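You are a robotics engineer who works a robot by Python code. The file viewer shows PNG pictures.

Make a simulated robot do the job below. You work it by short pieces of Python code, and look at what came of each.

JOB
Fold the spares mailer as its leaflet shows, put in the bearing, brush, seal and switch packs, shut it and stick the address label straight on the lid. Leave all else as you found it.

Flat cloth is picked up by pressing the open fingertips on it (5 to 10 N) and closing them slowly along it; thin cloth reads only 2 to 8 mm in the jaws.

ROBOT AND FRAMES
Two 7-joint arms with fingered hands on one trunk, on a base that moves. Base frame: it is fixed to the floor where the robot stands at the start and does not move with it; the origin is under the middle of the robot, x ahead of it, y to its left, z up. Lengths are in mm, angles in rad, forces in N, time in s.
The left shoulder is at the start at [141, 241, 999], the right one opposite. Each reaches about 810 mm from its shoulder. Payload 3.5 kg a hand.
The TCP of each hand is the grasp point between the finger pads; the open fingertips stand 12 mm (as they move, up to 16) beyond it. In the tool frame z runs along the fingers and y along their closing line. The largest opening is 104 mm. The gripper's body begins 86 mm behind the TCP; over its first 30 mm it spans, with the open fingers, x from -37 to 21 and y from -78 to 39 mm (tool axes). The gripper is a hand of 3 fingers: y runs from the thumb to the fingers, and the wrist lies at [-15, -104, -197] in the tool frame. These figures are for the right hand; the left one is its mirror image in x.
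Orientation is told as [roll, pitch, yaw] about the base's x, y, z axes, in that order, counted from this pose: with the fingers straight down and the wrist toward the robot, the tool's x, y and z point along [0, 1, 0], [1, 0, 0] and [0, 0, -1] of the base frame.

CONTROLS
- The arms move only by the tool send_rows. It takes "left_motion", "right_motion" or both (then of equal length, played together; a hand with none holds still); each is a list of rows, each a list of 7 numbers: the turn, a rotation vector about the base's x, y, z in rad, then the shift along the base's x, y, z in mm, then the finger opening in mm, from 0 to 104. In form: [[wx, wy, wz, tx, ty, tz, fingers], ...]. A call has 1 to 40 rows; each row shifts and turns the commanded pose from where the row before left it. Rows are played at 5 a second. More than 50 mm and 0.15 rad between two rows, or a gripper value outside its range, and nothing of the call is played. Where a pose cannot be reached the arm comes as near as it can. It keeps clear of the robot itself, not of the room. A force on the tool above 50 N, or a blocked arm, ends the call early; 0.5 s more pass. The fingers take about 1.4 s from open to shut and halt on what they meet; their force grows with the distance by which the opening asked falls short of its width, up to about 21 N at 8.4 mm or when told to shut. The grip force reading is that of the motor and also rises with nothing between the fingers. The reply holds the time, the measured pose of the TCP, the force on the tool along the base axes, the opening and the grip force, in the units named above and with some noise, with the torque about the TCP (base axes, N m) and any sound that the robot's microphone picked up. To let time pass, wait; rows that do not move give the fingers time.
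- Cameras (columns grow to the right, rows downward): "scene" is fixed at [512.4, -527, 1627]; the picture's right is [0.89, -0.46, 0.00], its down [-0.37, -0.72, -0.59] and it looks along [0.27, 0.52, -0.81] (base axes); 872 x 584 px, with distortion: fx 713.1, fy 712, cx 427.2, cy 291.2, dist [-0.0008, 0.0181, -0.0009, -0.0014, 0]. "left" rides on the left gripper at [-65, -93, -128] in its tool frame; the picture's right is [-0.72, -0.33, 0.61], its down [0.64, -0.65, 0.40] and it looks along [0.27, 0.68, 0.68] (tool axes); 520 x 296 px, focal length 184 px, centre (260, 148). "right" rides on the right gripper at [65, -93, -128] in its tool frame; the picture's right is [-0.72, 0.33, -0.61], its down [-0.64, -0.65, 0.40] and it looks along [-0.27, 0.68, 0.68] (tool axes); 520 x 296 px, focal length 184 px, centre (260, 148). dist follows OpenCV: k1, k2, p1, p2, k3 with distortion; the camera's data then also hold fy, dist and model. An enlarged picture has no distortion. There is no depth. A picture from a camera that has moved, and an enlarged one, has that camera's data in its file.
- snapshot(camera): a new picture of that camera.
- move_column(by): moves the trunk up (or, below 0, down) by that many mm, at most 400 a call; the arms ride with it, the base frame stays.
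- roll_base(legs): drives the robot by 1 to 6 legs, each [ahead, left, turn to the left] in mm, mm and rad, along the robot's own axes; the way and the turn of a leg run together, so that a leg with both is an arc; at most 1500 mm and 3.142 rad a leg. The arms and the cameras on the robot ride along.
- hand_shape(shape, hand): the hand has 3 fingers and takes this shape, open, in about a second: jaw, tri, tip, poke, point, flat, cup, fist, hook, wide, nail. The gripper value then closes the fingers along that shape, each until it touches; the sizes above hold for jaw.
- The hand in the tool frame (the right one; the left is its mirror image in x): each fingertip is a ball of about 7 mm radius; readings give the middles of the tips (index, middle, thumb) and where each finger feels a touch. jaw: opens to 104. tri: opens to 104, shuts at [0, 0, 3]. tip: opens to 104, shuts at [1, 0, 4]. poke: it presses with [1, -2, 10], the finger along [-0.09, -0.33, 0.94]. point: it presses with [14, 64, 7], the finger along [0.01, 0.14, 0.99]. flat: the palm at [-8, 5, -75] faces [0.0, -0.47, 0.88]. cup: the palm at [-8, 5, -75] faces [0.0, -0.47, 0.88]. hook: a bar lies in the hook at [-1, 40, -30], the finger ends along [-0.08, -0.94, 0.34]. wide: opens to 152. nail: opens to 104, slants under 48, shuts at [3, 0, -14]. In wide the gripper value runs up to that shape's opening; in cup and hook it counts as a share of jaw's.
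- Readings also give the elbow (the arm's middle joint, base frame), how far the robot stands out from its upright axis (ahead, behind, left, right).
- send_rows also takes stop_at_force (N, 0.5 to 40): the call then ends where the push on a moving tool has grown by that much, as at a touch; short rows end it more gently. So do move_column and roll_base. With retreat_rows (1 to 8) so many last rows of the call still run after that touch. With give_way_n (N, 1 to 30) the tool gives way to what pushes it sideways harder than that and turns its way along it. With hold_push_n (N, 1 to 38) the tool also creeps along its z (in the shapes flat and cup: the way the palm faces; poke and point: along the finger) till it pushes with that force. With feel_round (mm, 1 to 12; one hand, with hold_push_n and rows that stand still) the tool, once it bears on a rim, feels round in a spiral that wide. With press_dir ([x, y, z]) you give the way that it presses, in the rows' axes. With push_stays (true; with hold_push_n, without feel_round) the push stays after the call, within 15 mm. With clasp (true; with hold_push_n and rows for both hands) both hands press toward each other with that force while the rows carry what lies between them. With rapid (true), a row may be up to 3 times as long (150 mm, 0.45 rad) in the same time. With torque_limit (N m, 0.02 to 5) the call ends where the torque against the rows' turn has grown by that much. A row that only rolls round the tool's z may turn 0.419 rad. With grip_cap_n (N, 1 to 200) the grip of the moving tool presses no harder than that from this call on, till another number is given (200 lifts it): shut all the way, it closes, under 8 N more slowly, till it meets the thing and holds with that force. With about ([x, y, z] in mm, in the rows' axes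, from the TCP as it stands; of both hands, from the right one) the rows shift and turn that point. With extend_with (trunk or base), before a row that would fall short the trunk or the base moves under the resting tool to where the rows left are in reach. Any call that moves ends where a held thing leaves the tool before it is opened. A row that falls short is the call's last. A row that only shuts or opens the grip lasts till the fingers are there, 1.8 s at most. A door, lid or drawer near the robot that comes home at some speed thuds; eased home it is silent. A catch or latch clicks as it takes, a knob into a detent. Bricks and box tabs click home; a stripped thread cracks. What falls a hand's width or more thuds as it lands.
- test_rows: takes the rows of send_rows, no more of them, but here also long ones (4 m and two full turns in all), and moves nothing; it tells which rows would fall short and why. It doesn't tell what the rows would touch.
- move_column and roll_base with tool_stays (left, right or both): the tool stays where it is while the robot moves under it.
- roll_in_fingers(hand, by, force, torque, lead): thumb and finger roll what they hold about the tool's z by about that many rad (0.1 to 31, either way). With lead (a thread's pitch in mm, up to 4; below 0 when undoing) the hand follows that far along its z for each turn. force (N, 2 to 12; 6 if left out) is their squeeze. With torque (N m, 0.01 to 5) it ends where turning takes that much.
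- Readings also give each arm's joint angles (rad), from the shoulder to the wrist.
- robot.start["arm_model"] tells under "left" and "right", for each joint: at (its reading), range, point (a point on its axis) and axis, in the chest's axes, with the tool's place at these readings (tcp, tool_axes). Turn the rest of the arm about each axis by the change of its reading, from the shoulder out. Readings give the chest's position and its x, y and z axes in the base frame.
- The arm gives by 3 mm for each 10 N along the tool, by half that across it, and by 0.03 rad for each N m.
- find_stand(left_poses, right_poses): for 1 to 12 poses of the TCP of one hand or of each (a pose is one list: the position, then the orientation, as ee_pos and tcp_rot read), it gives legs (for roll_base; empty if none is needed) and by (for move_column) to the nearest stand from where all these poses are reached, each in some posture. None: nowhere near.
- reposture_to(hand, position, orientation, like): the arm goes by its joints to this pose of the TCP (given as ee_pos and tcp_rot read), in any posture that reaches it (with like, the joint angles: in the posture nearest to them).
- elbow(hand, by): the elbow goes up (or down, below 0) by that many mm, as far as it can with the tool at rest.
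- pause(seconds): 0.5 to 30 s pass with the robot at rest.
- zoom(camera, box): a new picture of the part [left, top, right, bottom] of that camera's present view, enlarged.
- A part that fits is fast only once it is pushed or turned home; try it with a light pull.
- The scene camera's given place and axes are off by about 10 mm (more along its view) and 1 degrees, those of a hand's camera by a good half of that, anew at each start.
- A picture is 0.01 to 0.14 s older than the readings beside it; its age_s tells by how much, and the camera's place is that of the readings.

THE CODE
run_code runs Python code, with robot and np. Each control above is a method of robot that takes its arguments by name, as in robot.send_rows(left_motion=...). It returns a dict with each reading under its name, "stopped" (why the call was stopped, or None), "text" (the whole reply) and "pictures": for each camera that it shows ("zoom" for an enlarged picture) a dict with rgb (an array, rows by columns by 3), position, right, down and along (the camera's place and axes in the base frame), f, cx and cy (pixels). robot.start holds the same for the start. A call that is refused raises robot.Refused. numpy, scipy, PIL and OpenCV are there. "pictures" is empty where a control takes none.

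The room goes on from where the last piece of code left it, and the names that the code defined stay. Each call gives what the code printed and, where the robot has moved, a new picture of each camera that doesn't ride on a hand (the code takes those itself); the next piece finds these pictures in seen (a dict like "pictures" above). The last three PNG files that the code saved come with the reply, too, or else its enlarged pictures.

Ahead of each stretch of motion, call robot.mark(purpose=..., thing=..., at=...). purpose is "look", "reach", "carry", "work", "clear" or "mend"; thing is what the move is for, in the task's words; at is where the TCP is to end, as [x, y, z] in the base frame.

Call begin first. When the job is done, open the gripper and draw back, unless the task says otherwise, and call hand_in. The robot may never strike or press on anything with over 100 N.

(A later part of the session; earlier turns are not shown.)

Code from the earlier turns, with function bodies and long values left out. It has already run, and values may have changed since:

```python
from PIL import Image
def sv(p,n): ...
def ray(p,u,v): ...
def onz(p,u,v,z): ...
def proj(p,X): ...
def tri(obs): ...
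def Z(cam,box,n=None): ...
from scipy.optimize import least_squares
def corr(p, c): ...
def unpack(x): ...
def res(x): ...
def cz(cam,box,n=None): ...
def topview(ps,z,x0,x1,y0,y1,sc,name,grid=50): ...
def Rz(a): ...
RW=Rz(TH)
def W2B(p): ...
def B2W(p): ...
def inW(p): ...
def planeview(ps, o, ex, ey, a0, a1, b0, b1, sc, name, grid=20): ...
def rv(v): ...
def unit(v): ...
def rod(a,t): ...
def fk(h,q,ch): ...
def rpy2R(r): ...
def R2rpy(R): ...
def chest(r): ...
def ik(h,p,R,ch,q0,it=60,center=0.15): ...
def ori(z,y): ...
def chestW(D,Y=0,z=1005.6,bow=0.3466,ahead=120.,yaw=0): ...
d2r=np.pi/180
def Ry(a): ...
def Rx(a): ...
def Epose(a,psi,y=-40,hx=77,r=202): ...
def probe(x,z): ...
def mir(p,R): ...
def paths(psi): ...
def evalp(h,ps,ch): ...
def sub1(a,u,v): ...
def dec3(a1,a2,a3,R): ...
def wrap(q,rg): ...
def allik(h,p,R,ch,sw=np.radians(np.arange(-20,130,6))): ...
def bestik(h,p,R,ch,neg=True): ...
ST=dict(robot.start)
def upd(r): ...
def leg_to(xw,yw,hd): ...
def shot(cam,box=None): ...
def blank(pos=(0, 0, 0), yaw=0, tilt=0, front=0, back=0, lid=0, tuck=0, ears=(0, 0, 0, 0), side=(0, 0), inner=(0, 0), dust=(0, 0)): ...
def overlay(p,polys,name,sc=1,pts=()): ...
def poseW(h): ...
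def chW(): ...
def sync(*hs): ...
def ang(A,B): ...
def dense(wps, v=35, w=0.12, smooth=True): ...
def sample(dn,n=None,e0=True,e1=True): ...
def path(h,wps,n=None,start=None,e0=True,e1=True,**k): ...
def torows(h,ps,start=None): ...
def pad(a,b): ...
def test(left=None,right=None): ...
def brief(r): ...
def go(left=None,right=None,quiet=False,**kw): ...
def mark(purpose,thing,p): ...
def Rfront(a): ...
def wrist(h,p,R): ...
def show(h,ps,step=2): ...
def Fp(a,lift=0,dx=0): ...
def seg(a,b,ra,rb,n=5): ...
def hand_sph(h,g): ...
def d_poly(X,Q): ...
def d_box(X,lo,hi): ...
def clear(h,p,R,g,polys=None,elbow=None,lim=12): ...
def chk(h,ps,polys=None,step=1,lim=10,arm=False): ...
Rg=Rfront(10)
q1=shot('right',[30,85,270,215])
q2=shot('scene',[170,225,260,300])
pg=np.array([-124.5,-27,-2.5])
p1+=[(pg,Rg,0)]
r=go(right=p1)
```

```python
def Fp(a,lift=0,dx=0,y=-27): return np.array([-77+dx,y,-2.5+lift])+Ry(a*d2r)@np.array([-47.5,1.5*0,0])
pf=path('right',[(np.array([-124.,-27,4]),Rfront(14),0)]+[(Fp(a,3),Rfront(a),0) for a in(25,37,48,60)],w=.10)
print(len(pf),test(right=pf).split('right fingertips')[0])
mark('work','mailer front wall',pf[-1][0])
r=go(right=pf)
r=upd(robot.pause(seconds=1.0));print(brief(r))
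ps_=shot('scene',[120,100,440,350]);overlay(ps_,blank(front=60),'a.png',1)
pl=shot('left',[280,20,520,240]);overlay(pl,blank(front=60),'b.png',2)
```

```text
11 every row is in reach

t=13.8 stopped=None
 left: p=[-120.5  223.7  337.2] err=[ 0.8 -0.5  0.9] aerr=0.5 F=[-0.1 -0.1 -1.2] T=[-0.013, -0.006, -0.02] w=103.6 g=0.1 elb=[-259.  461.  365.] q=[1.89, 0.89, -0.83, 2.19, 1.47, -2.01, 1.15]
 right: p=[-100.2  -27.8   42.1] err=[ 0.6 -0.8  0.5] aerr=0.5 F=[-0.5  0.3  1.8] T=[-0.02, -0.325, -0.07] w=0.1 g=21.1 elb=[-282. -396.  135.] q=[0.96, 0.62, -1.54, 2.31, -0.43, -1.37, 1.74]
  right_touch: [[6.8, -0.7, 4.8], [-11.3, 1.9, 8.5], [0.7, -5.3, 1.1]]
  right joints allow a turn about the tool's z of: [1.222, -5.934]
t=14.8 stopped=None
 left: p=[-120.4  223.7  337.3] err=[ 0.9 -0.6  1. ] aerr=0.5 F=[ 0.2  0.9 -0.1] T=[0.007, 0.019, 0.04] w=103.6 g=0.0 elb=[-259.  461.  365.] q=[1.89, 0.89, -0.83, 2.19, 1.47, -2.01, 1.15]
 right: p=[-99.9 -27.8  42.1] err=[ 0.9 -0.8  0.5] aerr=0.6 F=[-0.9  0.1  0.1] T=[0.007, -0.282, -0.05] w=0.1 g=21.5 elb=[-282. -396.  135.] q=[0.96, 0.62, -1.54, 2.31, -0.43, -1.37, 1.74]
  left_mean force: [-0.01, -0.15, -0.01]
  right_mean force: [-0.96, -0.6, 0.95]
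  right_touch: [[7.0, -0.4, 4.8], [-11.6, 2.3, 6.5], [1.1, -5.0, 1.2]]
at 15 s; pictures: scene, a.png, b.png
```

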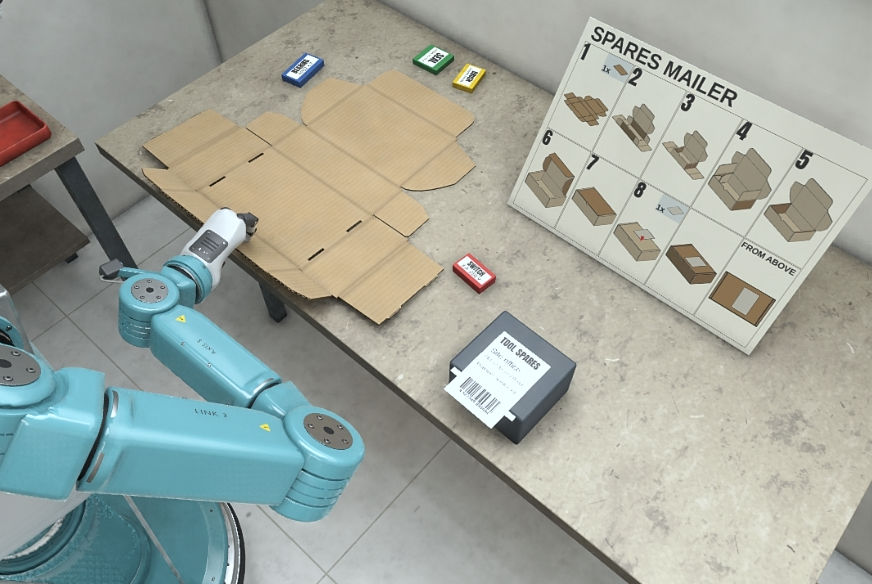

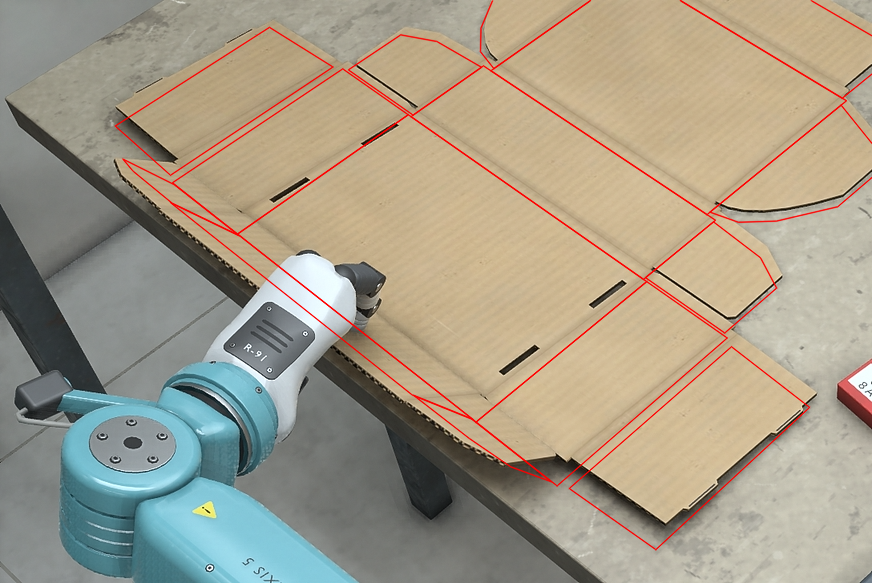

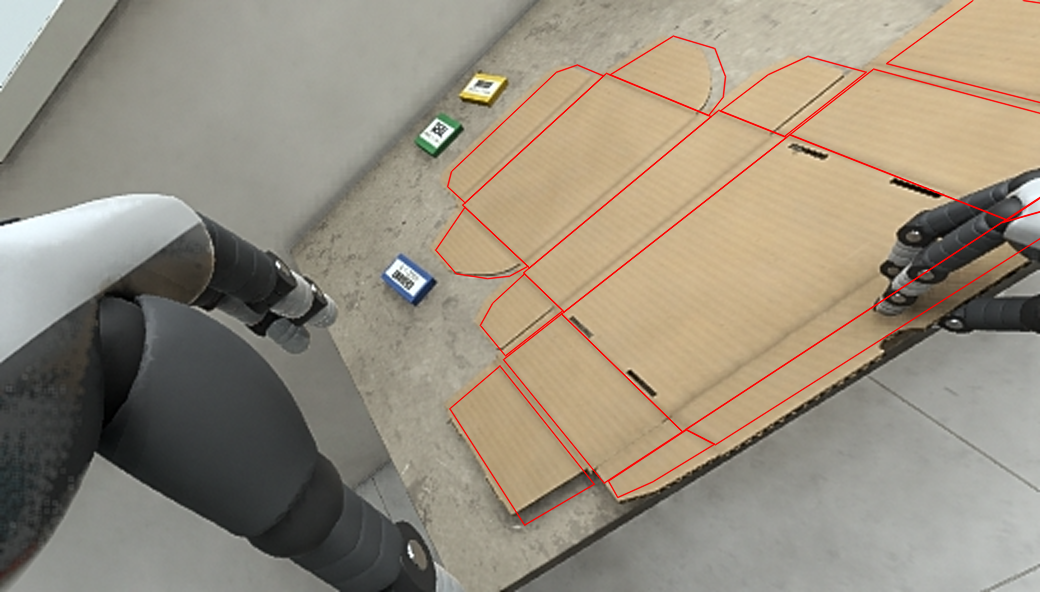

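```python
KEYS=['x','y','z','yaw','tilt','roll','front','back','lid','tuck','eFL','eFR','eBL','eBR','sL','sR','iL','iR','dL','dR']
def frames(s):
    g=lambda k:s.get(k,0.)
    def T(R,t): M=np.eye(4);M[:3,:3]=R;M[:3,3]=t;return M
    def H(pt,ax,a): R=rod(np.array(ax,float),a*d2r);pt=np.array(pt,float);return T(R,pt-R@pt)
    B=T(Rz(g('yaw')*d2r),[g('x'),g('y'),g('z')-1.3])@H([77,0,0],[0,1,0],g('tilt'))@H([0,0,0],[1,0,0],g('roll'))
    F={'base':B};F['front']=B@H([-77,0,0],[0,1,0],g('front'));F['back']=B@H([77,0,0],[0,-1,0],g('back'))
    F['lid']=F['back']@H([148,0,0],[0,-1,0],g('lid'));F['tuck']=F['lid']@H([297,0,0],[0,-1,0],g('tuck'))
    for sg,n in((1,'L'),(-1,'R')):
        F['earF'+n]=F['front']@H([0,117*sg,0],[sg,0,0],g('eF'+n));F['earB'+n]=F['back']@H([0,117*sg,0],[sg,0,0],g('eB'+n))
        F['side'+n]=B@H([0,120*sg,0],[sg,0,0],g('s'+n))
        F['inner'+n]=F['side'+n]@H([0,193*sg,0],[sg,0,0],g('i'+n)/2)@H([0,200*sg,0],[sg,0,0],g('i'+n)/2)
        F['dust'+n]=F['lid']@H([0,109*sg,0],[sg,0,0],g('d'+n))
    return F
FLAT={k:v[:,:2].copy() for k,v in blank().items()}
def polys(s):
    F=frames(s);return {k:(F[k][:3,:2]@Q.T).T+F[k][:3,3] for k,Q in FLAT.items()}
def bp(s,panel,x,y,z=0): return (frames(s)[panel]@np.array([x,y,z,1.]))[:3]
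def fit(s0,free,obs,prior=None):
    def mk(v): s=dict(s0);s.update(zip(free,v));return s
    def f(v):
        s=mk(v);F=frames(s);r=[]
        for p,uv,pan,xy in obs:
            X=(F[pan]@np.array([xy[0],xy[1],xy[2] if len(xy)>2 else 0,1.]))[:3];o,d=ray(p,*uv);r+=list(np.cross(X-o,d))
        for k,(m,sd) in (prior or{}).items(): r.append((s[k]-m)/sd)
        return np.array(r)
    so=least_squares(f,[s0.get(k,0.) for k in free],loss='soft_l1',f_scale=2);s=mk(so.x)
    print({k:round(float(s[k]),1) for k in free},'res',np.linalg.norm(f(so.x)[:3*len(obs)].reshape(-1,3),axis=1).round(1).tolist())
    return s
h=lambda u,v:(u/2,v/2)
obs=[(ps_,(289,189),'base',(-40,113.3,1.3)),(ps_,(380,134),'base',(40,113.3,1.3)),(ps_,(519,359),'base',(-40,-113.3,1.3)),(ps_,(608,293),'base',(40,-113.3,1.3)),
(pl,h(641,382),'base',(-40,113.3,1.3)),(pl,h(581,326),'base',(40,113.3,1.3)),(pl,h(915,187),'base',(-40,-113.3,1.3)),(pl,h(809,151),'base',(40,-113.3,1.3)),
(ps_,(115,160),'earFL',(-130,189)),(ps_,(556,457),'earFR',(-79,-189)),(pl,h(884,348),'front',(-148,10)),(pl,h(622,502),'earFL',(-130,189)),(ps_,(667,522),'innerR',(-70,-270)),(ps_,(817,396),'innerR',(70,-270))]
S=fit({'front':45},['x','y','z','yaw','tilt','roll','front'],obs)
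S['back']=S['tilt']*-1*-1
overlay(ps_,polys(S),'a.png')
```

```text
{'x': 9.0, 'y': 2.2, 'z': -1.1, 'yaw': 0.5, 'tilt': 5.3, 'roll': 0.0, 'front': 37.2} res [0.8, 0.3, 0.2, 0.5, 0.7, 1.0, 0.4, 0.5, 1.2, 1.9, 2.0, 2.1, 1.2, 1.2]
at 15 s; pictures: a.png
```

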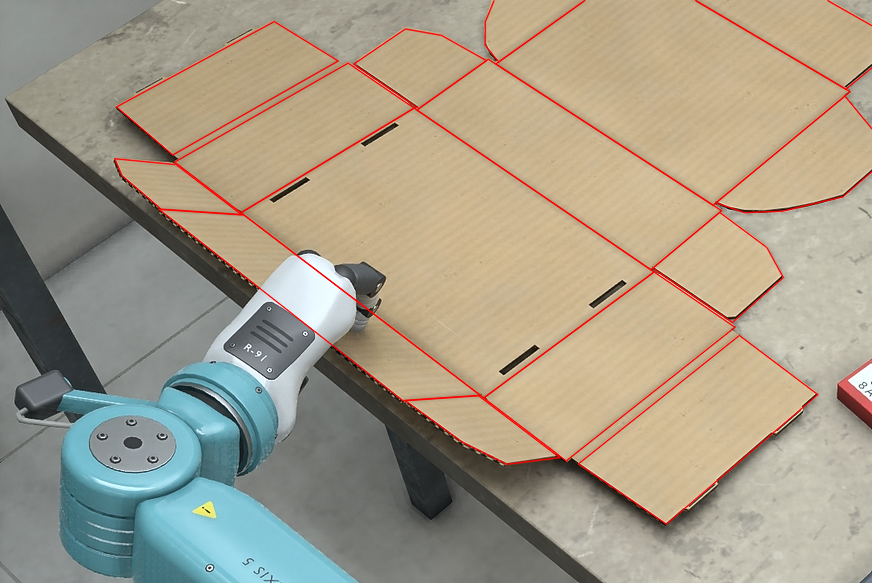

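```python
def Fw(a,lift=0,cx=-67.3,r=44.5,y=-27): return np.array([cx,y,-2.5+lift])+Ry(a*d2r)@np.array([-r,0,0])
pf=path('right',[(Fw(55,8,-66),Rfront(72),0),(Fw(70,3,-65),Rfront(87),0),(Fw(90,0.5,-65),Rfront(106),0)],w=.10)
print(len(pf),test(right=pf).split('right fingertips')[0])
mark('work','mailer front wall',pf[-1][0])
r=go(right=pf+[pf[-1]]*3)
ps_=shot('scene',[120,100,440,350]);S.update(front=90,tilt=0,back=0,x=12);overlay(ps_,polys(S),'a.png',1)
pl=shot('left',[280,20,520,240]);overlay(pl,polys(S),'b.png',2)
```

```text
10 every row is in reach

t=17.6 stopped=None
 left: p=[-120.4  223.7  337.3] err=[ 0.9 -0.6  1. ] aerr=0.5 F=[-1.1 -0.  -0.5] T=[-0.002, 0.022, -0.01] w=103.6 g=0.1 elb=[-257.  459.  367.] q=[1.89, 0.89, -0.83, 2.19, 1.47, -2.01, 1.15]
 right: p=[-65.2 -27.6  42.7] err=[-0.2 -0.6  0.2] aerr=0.2 F=[ 0.3 -1.4  0.7] T=[-0.04, -0.21, 0.01] w=0.1 g=20.9 elb=[-221. -371.  197.] q=[1.26, 0.53, -1.23, 1.94, 0.88, -1.36, 1.47]
  left_mean force: [0.14, -0.19, 0.07]
  right_mean force: [0.39, 0.01, 1.03]
  right_touch: [[7.8, -0.9, 5.1], [-9.7, 2.1, 4.8], [1.9, -5.1, 1.0]]
  right joints allow a turn about the tool's z of: [2.269, -2.967]
at 18 s; pictures: scene, a.png, b.png
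```

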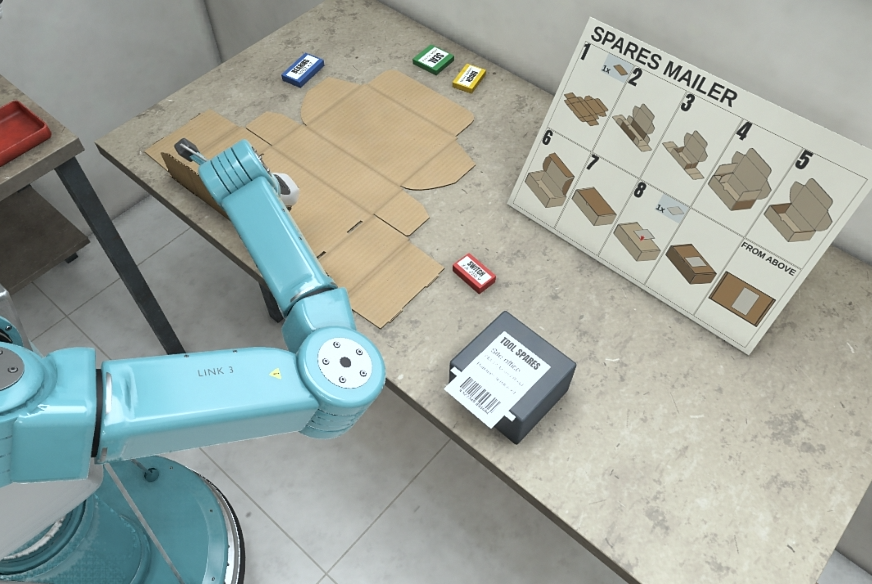

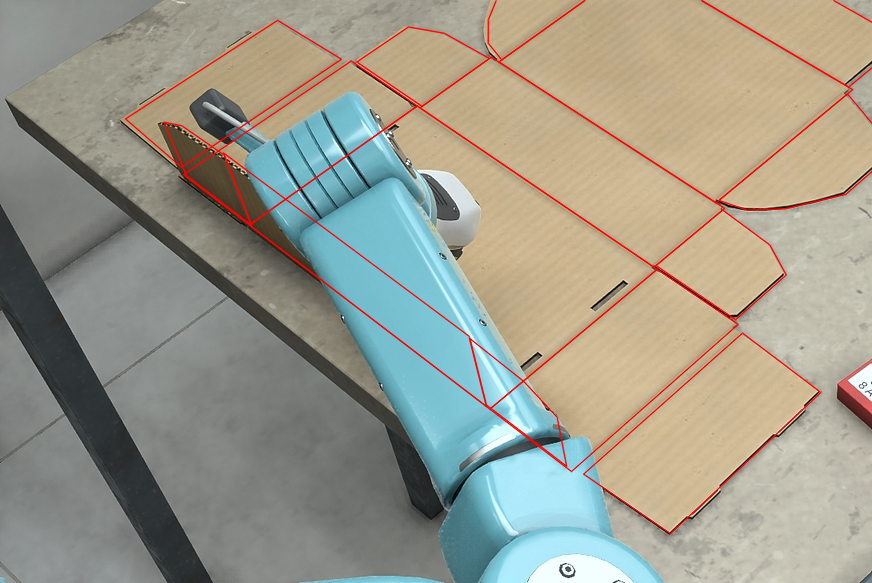

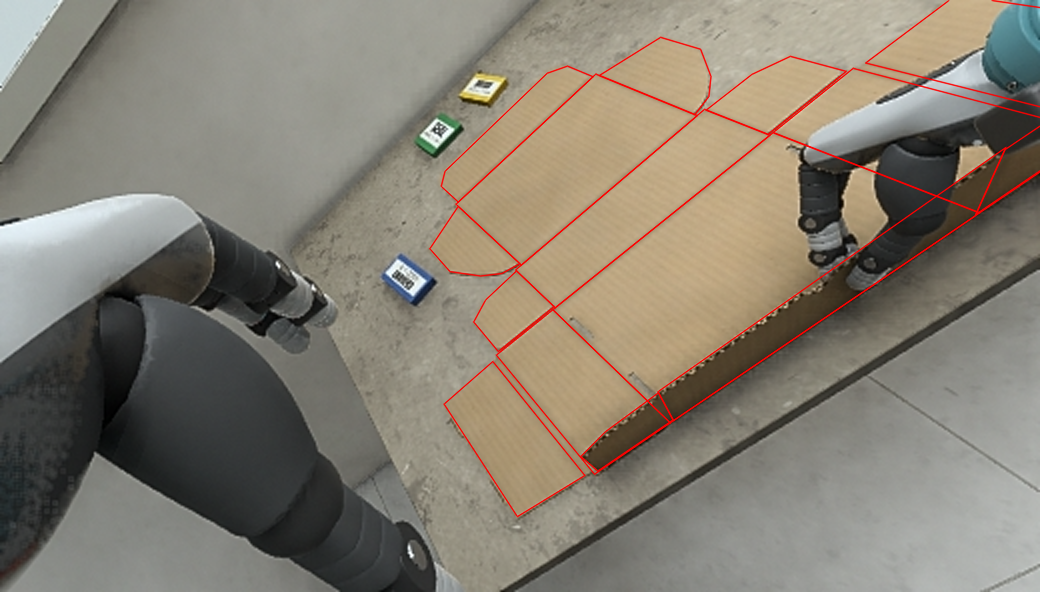

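```python
def ft(h,n=4):
    Ts=[];Fs=[]
    for i in range(n):
        r=upd(robot.pause(seconds=.5));Ts.append(r[h+'_torque']);Fs.append(r[h+'_mean force'])
    return (RW.T@np.mean(Fs,0)).round(2).tolist(),(RW.T@np.mean(Ts,0)).round(3).tolist()
pf=path('right',[(Fw(106,.5,-66),Rfront(121),0),(Fw(122,.5,-66),Rfront(137),0)],w=.10)
pr_=path('right',[(Fw(108,1,-66),Rfront(117),0),(Fw(96,1,-66),Rfront(100),0)],w=.10,start=pf[-1])
print(test(right=pf+pr_).split('right fingertips')[0])
mark('work','mailer front wall',pf[-1][0])
r=go(right=pf);print(ft('right',2))
pl=shot('left',[280,20,520,240]);S.update(front=122,x=11);overlay(pl,polys(S),'a.png',2)
r=go(right=pr_);print(ft('right',4))
S.update(front=96)
ps_=shot('scene',[120,100,440,350]);overlay(ps_,polys(S),'b.png',1)
pl2=shot('left',[280,20,520,240]);overlay(pl2,polys(S),'c.png',2)
```

```text
every row is in reach

t=19.4 stopped=None
 left: p=[-120.5  223.5  337.4] err=[ 0.8 -0.7  1.1] aerr=0.5 F=[-0.4 -0.6  0.5] T=[0.002, 0.032, 0.01] w=103.6 g=0.0 elb=[-261.  456.  366.] q=[1.89, 0.89, -0.83, 2.19, 1.47, -2.01, 1.15]
 right: p=[-41.5 -26.8  36.3] err=[1.  0.2 0.6] aerr=0.3 F=[-0.5 -0.4  1. ] T=[-0.032, -0.191, -0.01] w=0.1 g=21.1 elb=[-188. -305.  214.] q=[1.36, 0.3, -1.16, 1.26, 1.4, -1.54, 1.12]
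  right_touch: [[6.5, -1.2, 4.3], [-10.0, 1.7, 5.3], [1.8, -3.7, 1.1]]
  right joints allow a turn about the tool's z of: [1.047, -1.571]
([0.22, 0.33, 1.19], [0.023, -0.186, 0.025])
t=22.7 stopped=None
 left: p=[-120.3  223.8  337.3] err=[ 1.  -0.4  1. ] aerr=0.5 F=[0.  0.  0.5] T=[-0.022, -0.002, 0.04] w=103.6 g=0.0 elb=[-258.  462.  365.] q=[1.89, 0.89, -0.83, 2.19, 1.47, -2.01, 1.15]
 right: p=[-62.4 -27.5  44.7] err=[-1.  -0.5  1.9] aerr=0.3 F=[ 0.1  0.7 -0.1] T=[0.006, -0.067, 0.01] w=0.1 g=20.8 elb=[-221. -380.  195.] q=[1.26, 0.56, -1.27, 2.0, 0.76, -1.33, 1.52]
  right_touch: [[7.9, -0.8, 4.4], [-10.2, 0.0, 3.7], [2.6, -3.7, 2.5]]
  right joints allow a turn about the tool's z of: [1.92, -3.665]
([-0.16, 0.03, 0.19], [0.031, -0.079, 0.038])
at 25 s; pictures: scene, a.png, b.png, c.png
```

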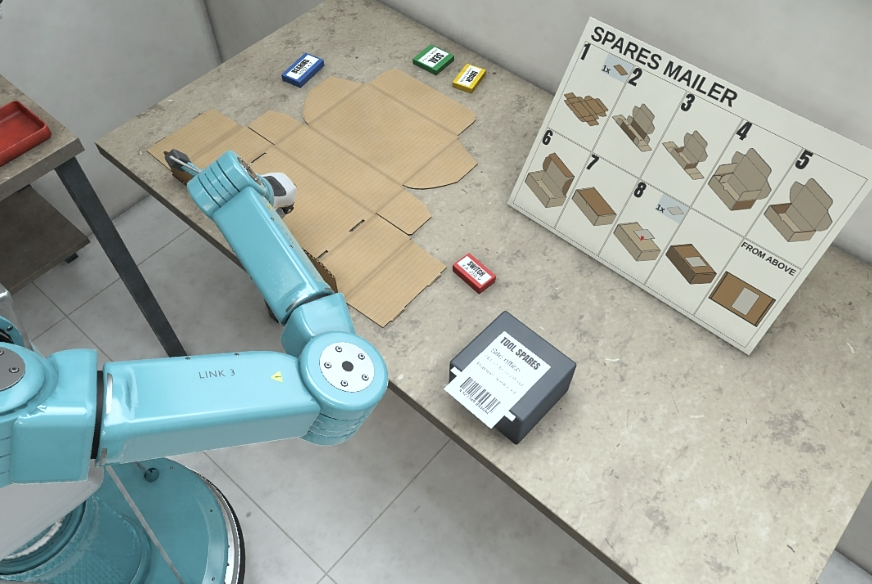

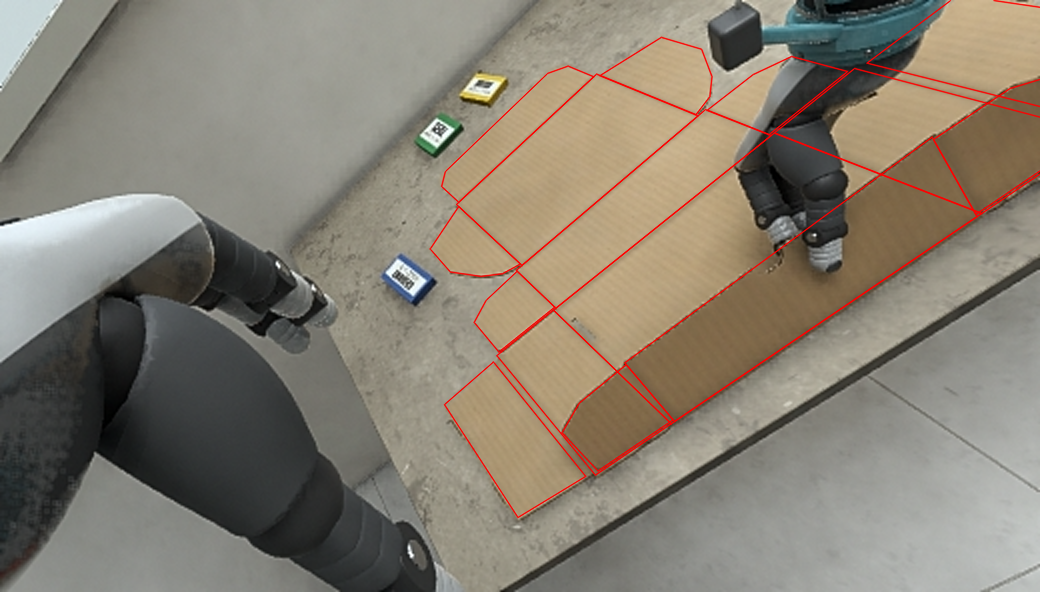

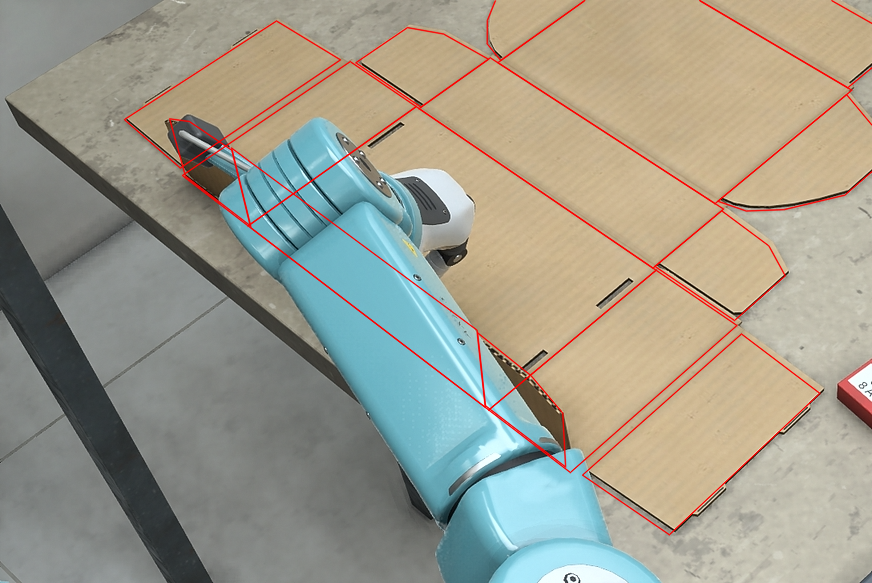

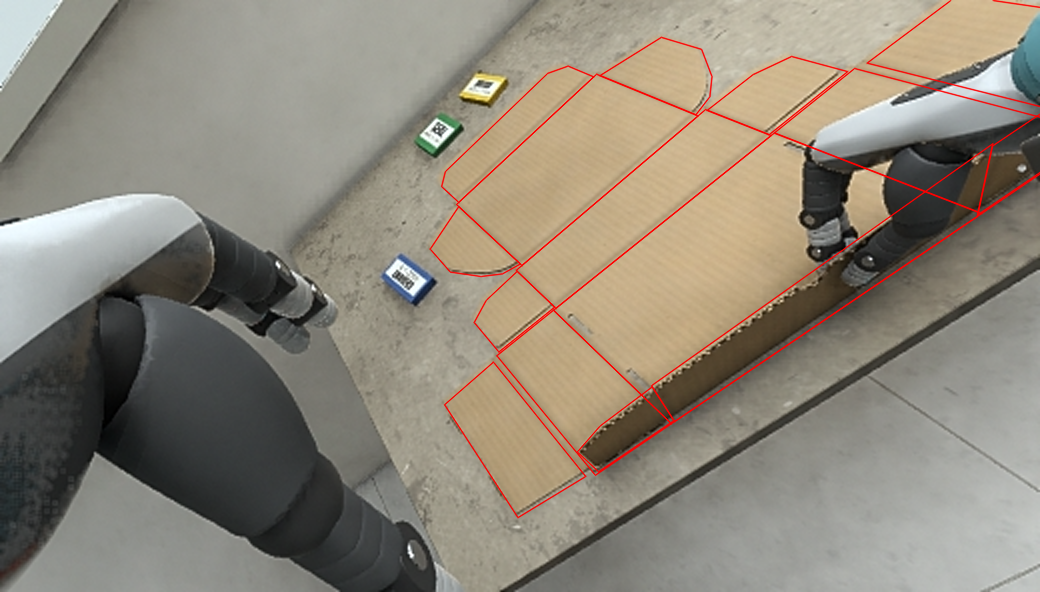

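```python
qa=shot('left',[380,130,500,220]);qs=shot('scene',[150,125,230,200]);qs2=shot('scene',[290,200,450,335])
Image.fromarray(qa['rgb']).resize((1040,592),Image.LANCZOS).save('a.png');sv(qs,'b.png');sv(qs2,'c.png')
print(ft('right',8));robot.pause(seconds=6);print(ft('right',8))
```

```text
([-0.04, 0.21, -0.08], [0.006, -0.081, 0.052])
([0.04, -0.03, 0.3], [0.049, -0.108, 0.036])
at 39 s; pictures: scene, a.png, b.png, c.png
```

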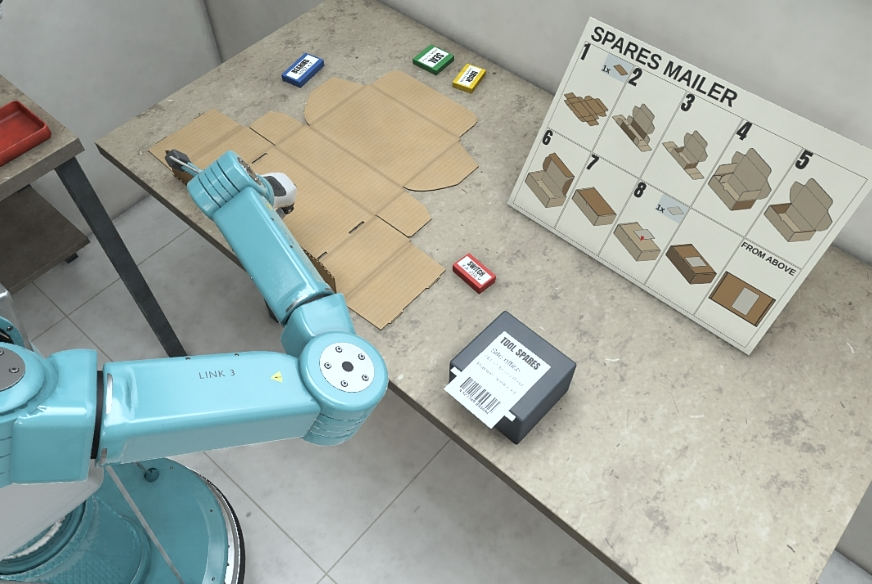

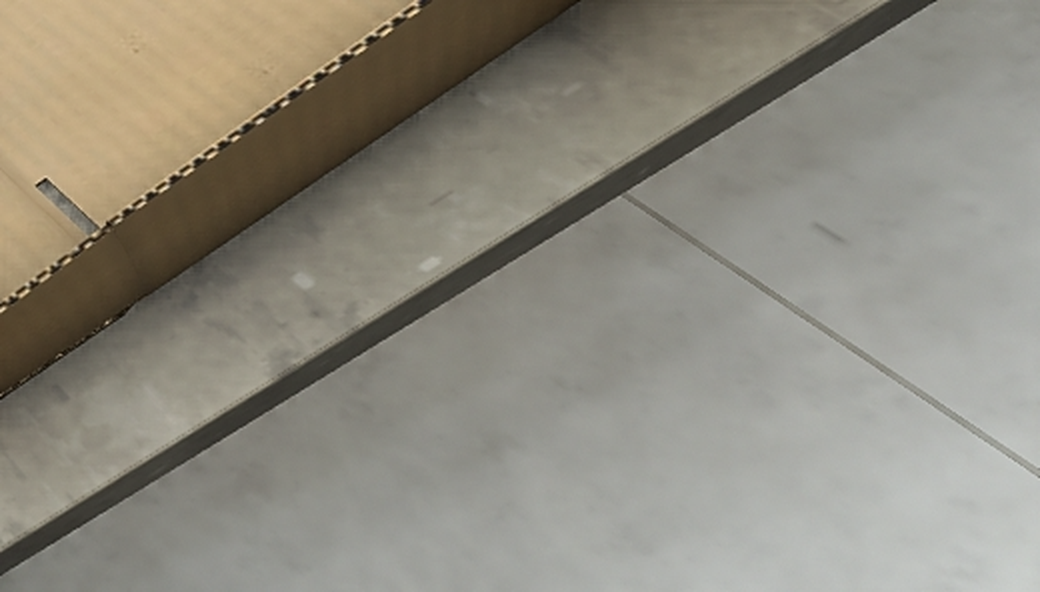

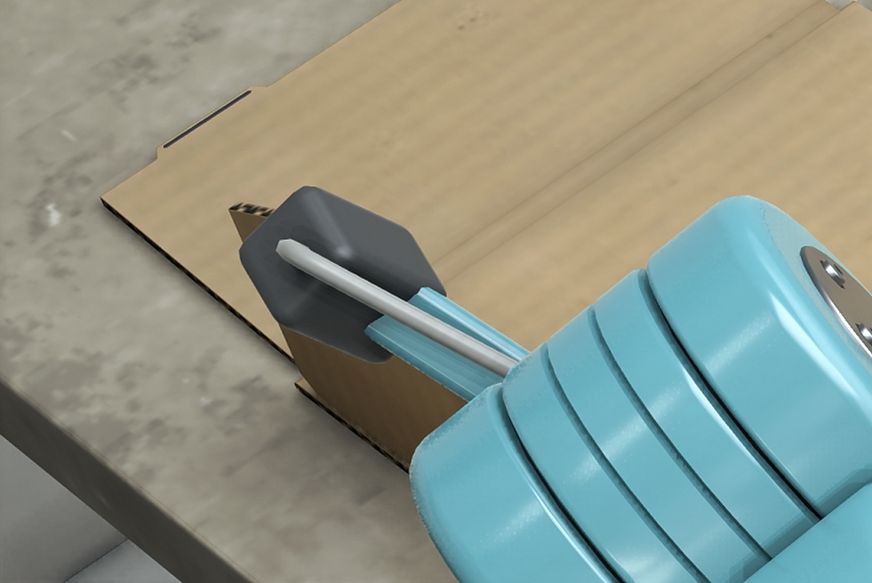

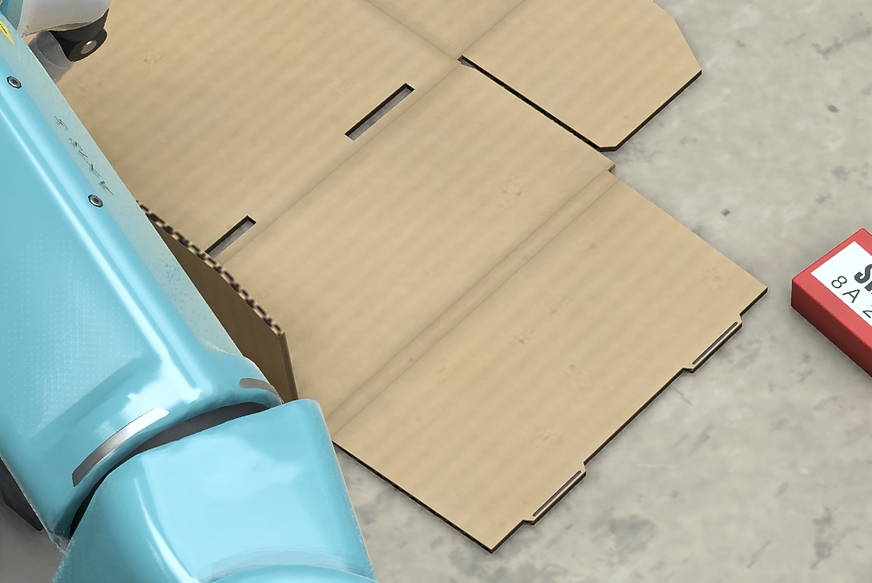

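```python
obs=[(qs,(102,200),'innerL',(-70,270)),(qs,(231,209),'earFL',(-130,189)),(qs,(296,385),'sideL',(-77,193)),(qs2,(380,112),'base',(40,-113.3,1.3)),(qs2,(493,549),'innerR',(-70,-270)),(qs2,(766,290),'innerR',(70,-270)),(qs2,(284,335),'earFR',(-130,-189)),
(pl2,h(580,324),'base',(40,113.3,1.3)),(pl2,h(581,454),'earFL',(-130,189)),(qa,h(43,181),'base',(-25,113.3,1.3))]
S=fit(S,['x','y','z','yaw','tilt','front'],obs)
p,R=poseW('right');F=frames(S)['front'];print(np.linalg.inv(F)@np.append(p,1),F[:3,:3].T@R)
```

```text
{'x': 14.0, 'y': 1.2, 'z': -1.3, 'yaw': 0.8, 'tilt': 0.4, 'front': 89.5} res [0.2, 0.2, 0.4, 0.5, 0.2, 1.0, 0.6, 1.2, 0.5, 0.3]
[-123.2  -27.8    0.2    1. ] [[-0.4  0.2  0.9]
 [ 0.9 -0.   0.4]
 [ 0.1  1.  -0.2]]
at 39 s; pictures: none, as the robot has not moved
```

```python
def Fw(a,lift=0,cx=-63.,r=46.,y=-27): return np.array([cx,y,-2.6+lift])+Ry(a*d2r)@np.array([-r,0,0])
pf=path('right',[(Fw(110,0,-63),Rfront(120),0),(Fw(130,0,-62),Rfront(137),0),(Fw(146,0,-61),Rfront(146),0)],w=.10)
pr_=path('right',[(Fw(125,1,-61),Rfront(127),0),(Fw(96,1.5,-61),Rfront(98),0)],w=.11,start=pf[-1])
print(test(right=pf+pr_).split('right fingertips')[0])
print(clear('right',*pf[-1],{'base':polys(S)['base']},lim=25))
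print(ST['right_fingertips'])
```

```text
every row is in reach

[(2, 'middle', 'base'), (4, 'middle', 'table'), (6, 'mtip', 'base'), (8, 'mtip', 'table'), (10, 'itip', 'base'), (12, 'itip', 'table'), (13, 'index', 'base'), (15, 'index', 'table'), (20, 'ttip', 'base'), (23, 'ttip', 'table')]
[[7.0, 5.5, 4.1], [-10.2, 5.8, 3.4], [1.4, -7.4, 2.7]]
at 39 s; pictures: scene
```

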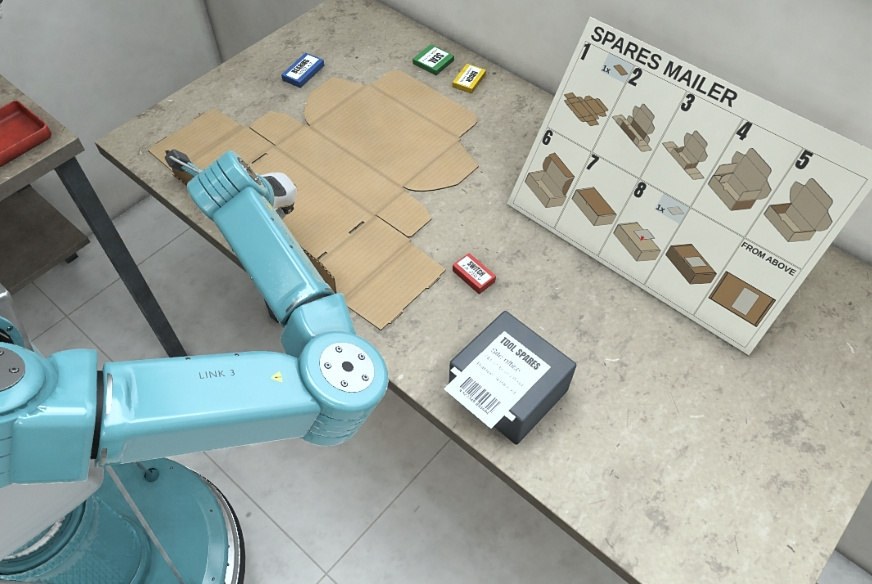

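```python
pf=path('right',[(Fw(110,0,-63),Rfront(119),0),(Fw(130,0,-62),Rfront(135),0),(Fw(145,0,-61),Rfront(142),0)],w=.10)
mark('work','mailer front wall',pf[-1][0])
r=go(right=pf+[pf[-1]]*3)
pl=shot('left',[280,20,520,240]);S.update(front=145,x=16,tilt=0);overlay(pl,polys(S),'a.png',2)
ps_=shot('scene',[120,100,440,350]);overlay(ps_,polys(S),'b.png',1)
```

```text
t=41.5 stopped=None
 left: p=[-121.6  225.   338.6] err=[-0.3  0.8  2.3] aerr=0.5 F=[ 0.7  0.9 -0.6] T=[-0.002, 0.022, 0.01] w=103.6 g=0.1 elb=[-258.  458.  365.] q=[1.89, 0.89, -0.83, 2.19, 1.47, -2.01, 1.15]
 right: p=[-24.3 -26.6  26.4] err=[-1.   0.4  2.6] aerr=0.5 F=[-1.9 -0.9  6.6] T=[0.041, -0.059, 0.02] w=0.1 g=21.4 elb=[-180. -276.  222.] q=[1.4, 0.2, -1.18, 0.98, 1.47, -1.57, 0.98]
  left_mean force: [0.02, -0.22, -0.09]
  right_mean force: [-1.57, -2.18, 6.73]
  right_touch: [[8.0, -0.3, 5.0], [-14.4, 0.9, 2.7], [0.3, -3.3, 2.2]]
  right joints allow a turn about the tool's z of: [0.524, -1.222]
at 42 s; pictures: scene, a.png, b.png
```

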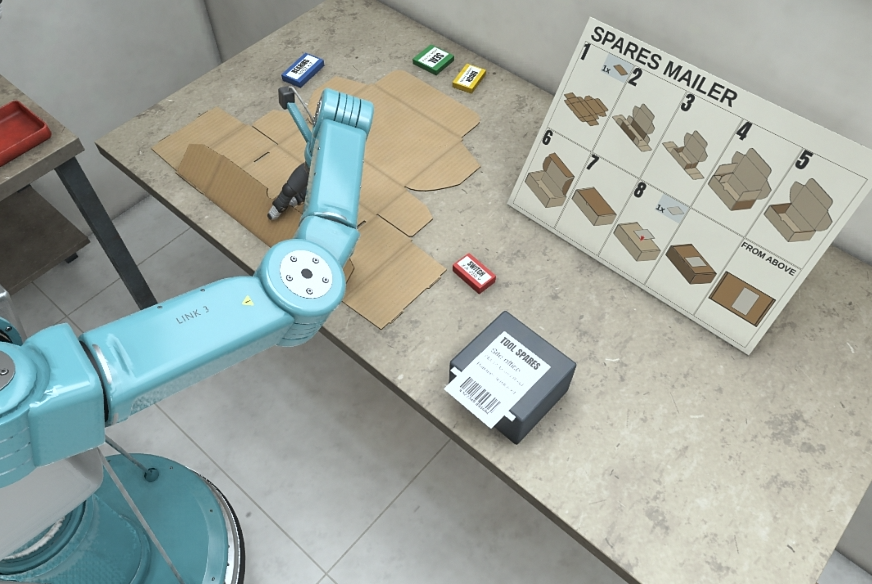

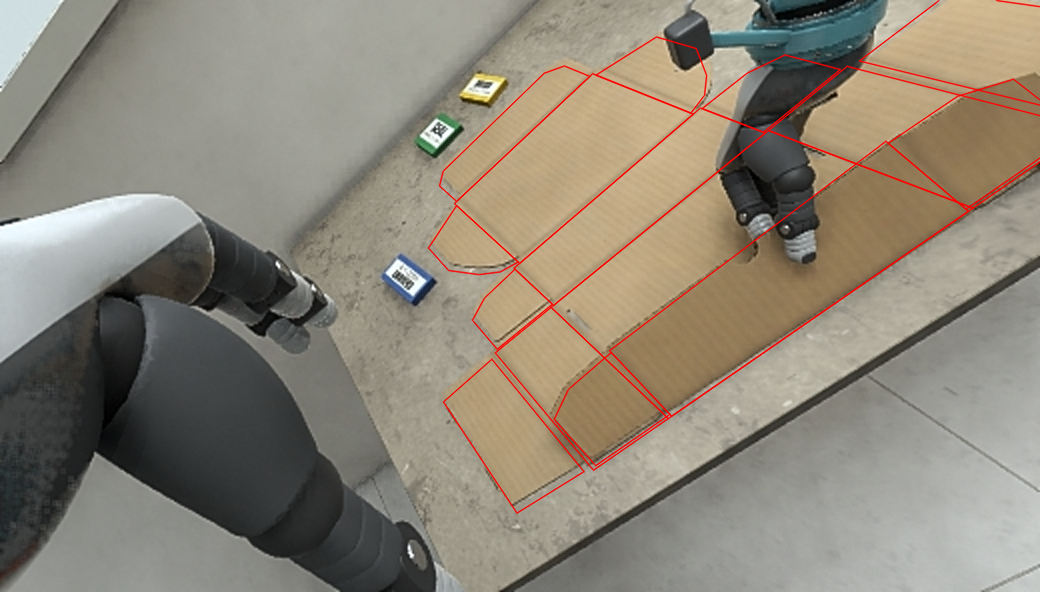

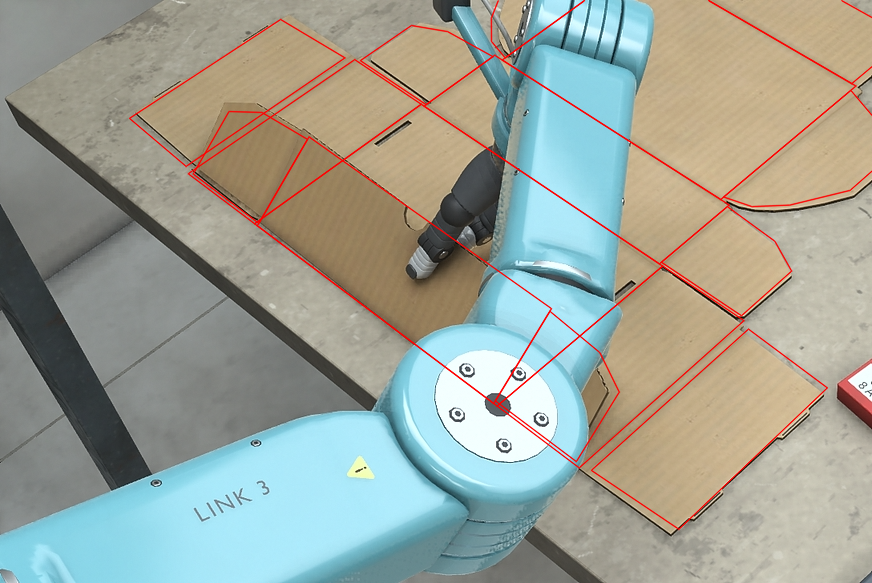

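```python
print(ft('right',4))
obs=[(ps_,(224,104),'earFL',(-130,189)),(ps_,(393,132),'base',(40,113.3,1.3)),(ps_,(135,114),'innerL',(-70,270)),(ps_,(673,532),'innerR',(-70,-270)),(ps_,(822,391),'innerR',(70,-270)),(ps_,(608,391),'earFR',(-130,-189)),
(pl,h(578,319),'base',(40,113.3,1.3)),(pl,h(552,412),'earFL',(-130,189)),(pl,h(512,505),'innerL',(-70,270))]
S=fit(S,['x','y','z','yaw','front'],obs)
pr_=path('right',[(Fw(122,1.5,-61),Rfront(123),0),(Fw(92,2.5,-62),Rfront(94),0)],w=.11)
mark('work','mailer front wall',pr_[-1][0])
r=go(right=pr_);print(ft('right',6))
S.update(front=90)
ps_=shot('scene',[120,100,440,350]);overlay(ps_,polys(S),'b.png',1)
pl2=shot('left',[280,20,520,240]);overlay(pl2,polys(S),'c.png',2)
```

```text
([-1.13, 0.23, 5.18], [0.073, -0.047, 0.01])
{'x': 16.4, 'y': -0.7, 'z': 1.2, 'yaw': -0.3, 'front': 136.1} res [0.8, 0.4, 1.8, 0.2, 2.5, 1.0, 0.8, 3.0, 0.8]
t=45.9 stopped=None
 left: p=[-122.1  224.7  338.1] err=[-0.8  0.5  1.8] aerr=0.5 F=[0.5 0.1 0.2] T=[0.002, 0.032, -0.02] w=103.6 g=0.1 elb=[-257.  459.  367.] q=[1.89, 0.89, -0.83, 2.19, 1.47, -2.01, 1.15]
 right: p=[-60.4 -28.   47.1] err=[-0.  -1.   1.2] aerr=0.4 F=[0.1 0.2 0. ] T=[0.015, -0.07, 0.06] w=0.1 g=21.4 elb=[-226. -383.  193.] q=[1.25, 0.58, -1.31, 2.07, 0.62, -1.31, 1.57]
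  right_touch: [[3.9, 0.4, 4.3], [-13.8, -0.1, 4.2], [-1.2, -2.1, 3.3]]
  right joints allow a turn about the tool's z of: [1.745, -0.873]
([0.08, 0.14, -0.23], [-0.002, -0.055, 0.002])
at 49 s; pictures: scene, b.png, c.png
```

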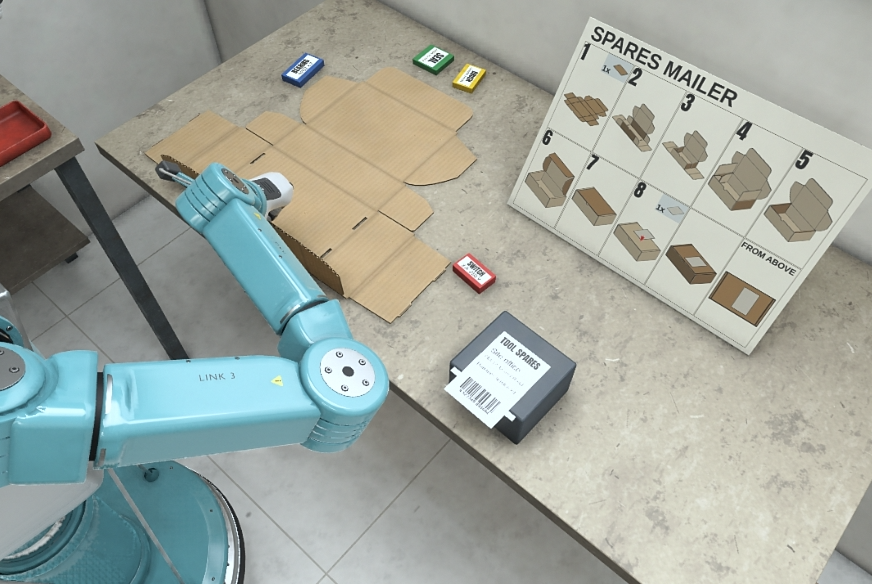

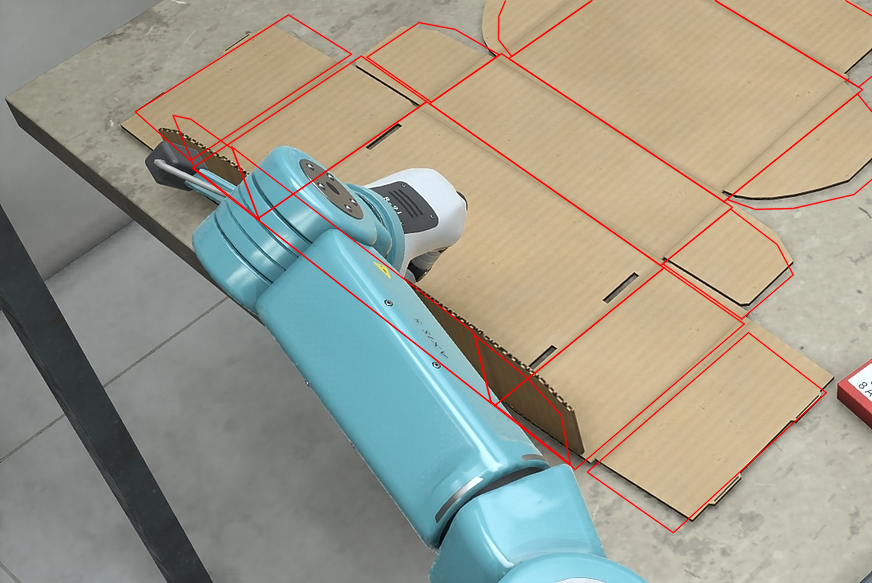

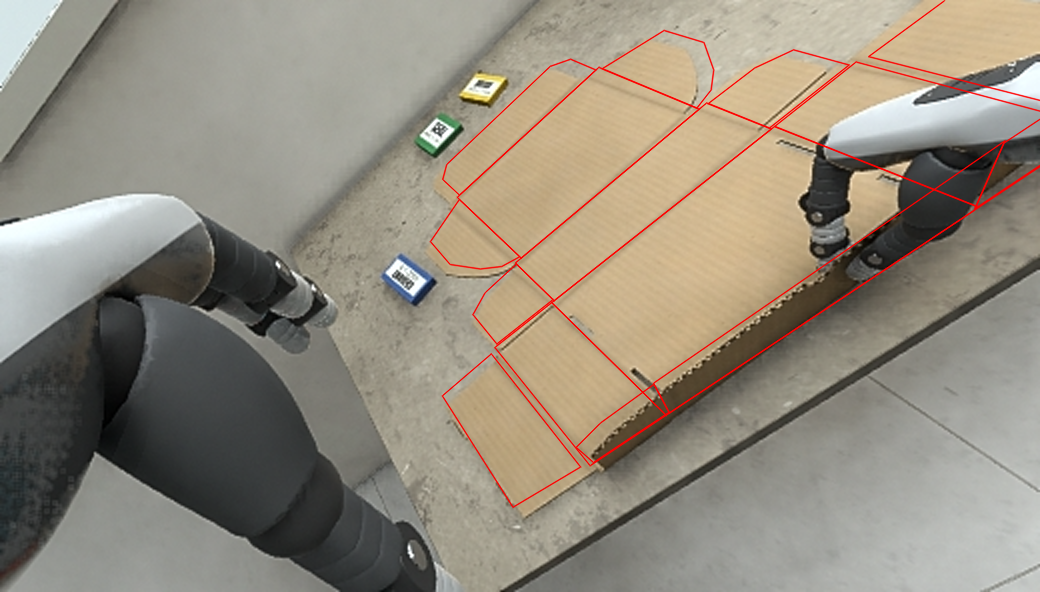

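```python
obs=[(ps_,(159,130),'earFL',(-130,189)),(ps_,(384,136),'base',(40,113.3,1.3)),(ps_,(621,288),'base',(40,-113.3,1.3)),(ps_,(121,125),'innerL',(-70,270)),(ps_,(693,520),'innerR',(-70,-270)),(ps_,(832,379),'innerR',(70,-270)),(ps_,(572,410),'earFR',(-130,-189)),
(pl2,h(581,325),'base',(40,113.3,1.3)),(pl2,h(592,458),'earFL',(-130,189)),(pl2,h(525,516),'innerL',(-70,270))]
S=fit(S,['x','y','z','yaw','tilt','front'],obs)
p,R=poseW('right');F=frames(S)['front'];print(np.linalg.inv(F)@np.append(p,1),(F[:3,:3].T@R).round(2).tolist())
print(ft('right',6))
```

```text
{'x': 16.1, 'y': -0.3, 'z': -1.2, 'yaw': 2.7, 'tilt': 1.0, 'front': 84.7} res [0.8, 0.5, 0.4, 0.6, 0.3, 1.8, 1.2, 1.0, 0.2, 1.9]
[-123.9  -23.8    2.9    1. ] [[-0.37, 0.14, 0.92], [0.92, -0.05, 0.38], [0.1, 0.99, -0.11]]
([-0.04, 0.2, -0.11], [0.027, -0.054, 0.012])
at 52 s; pictures: scene
```

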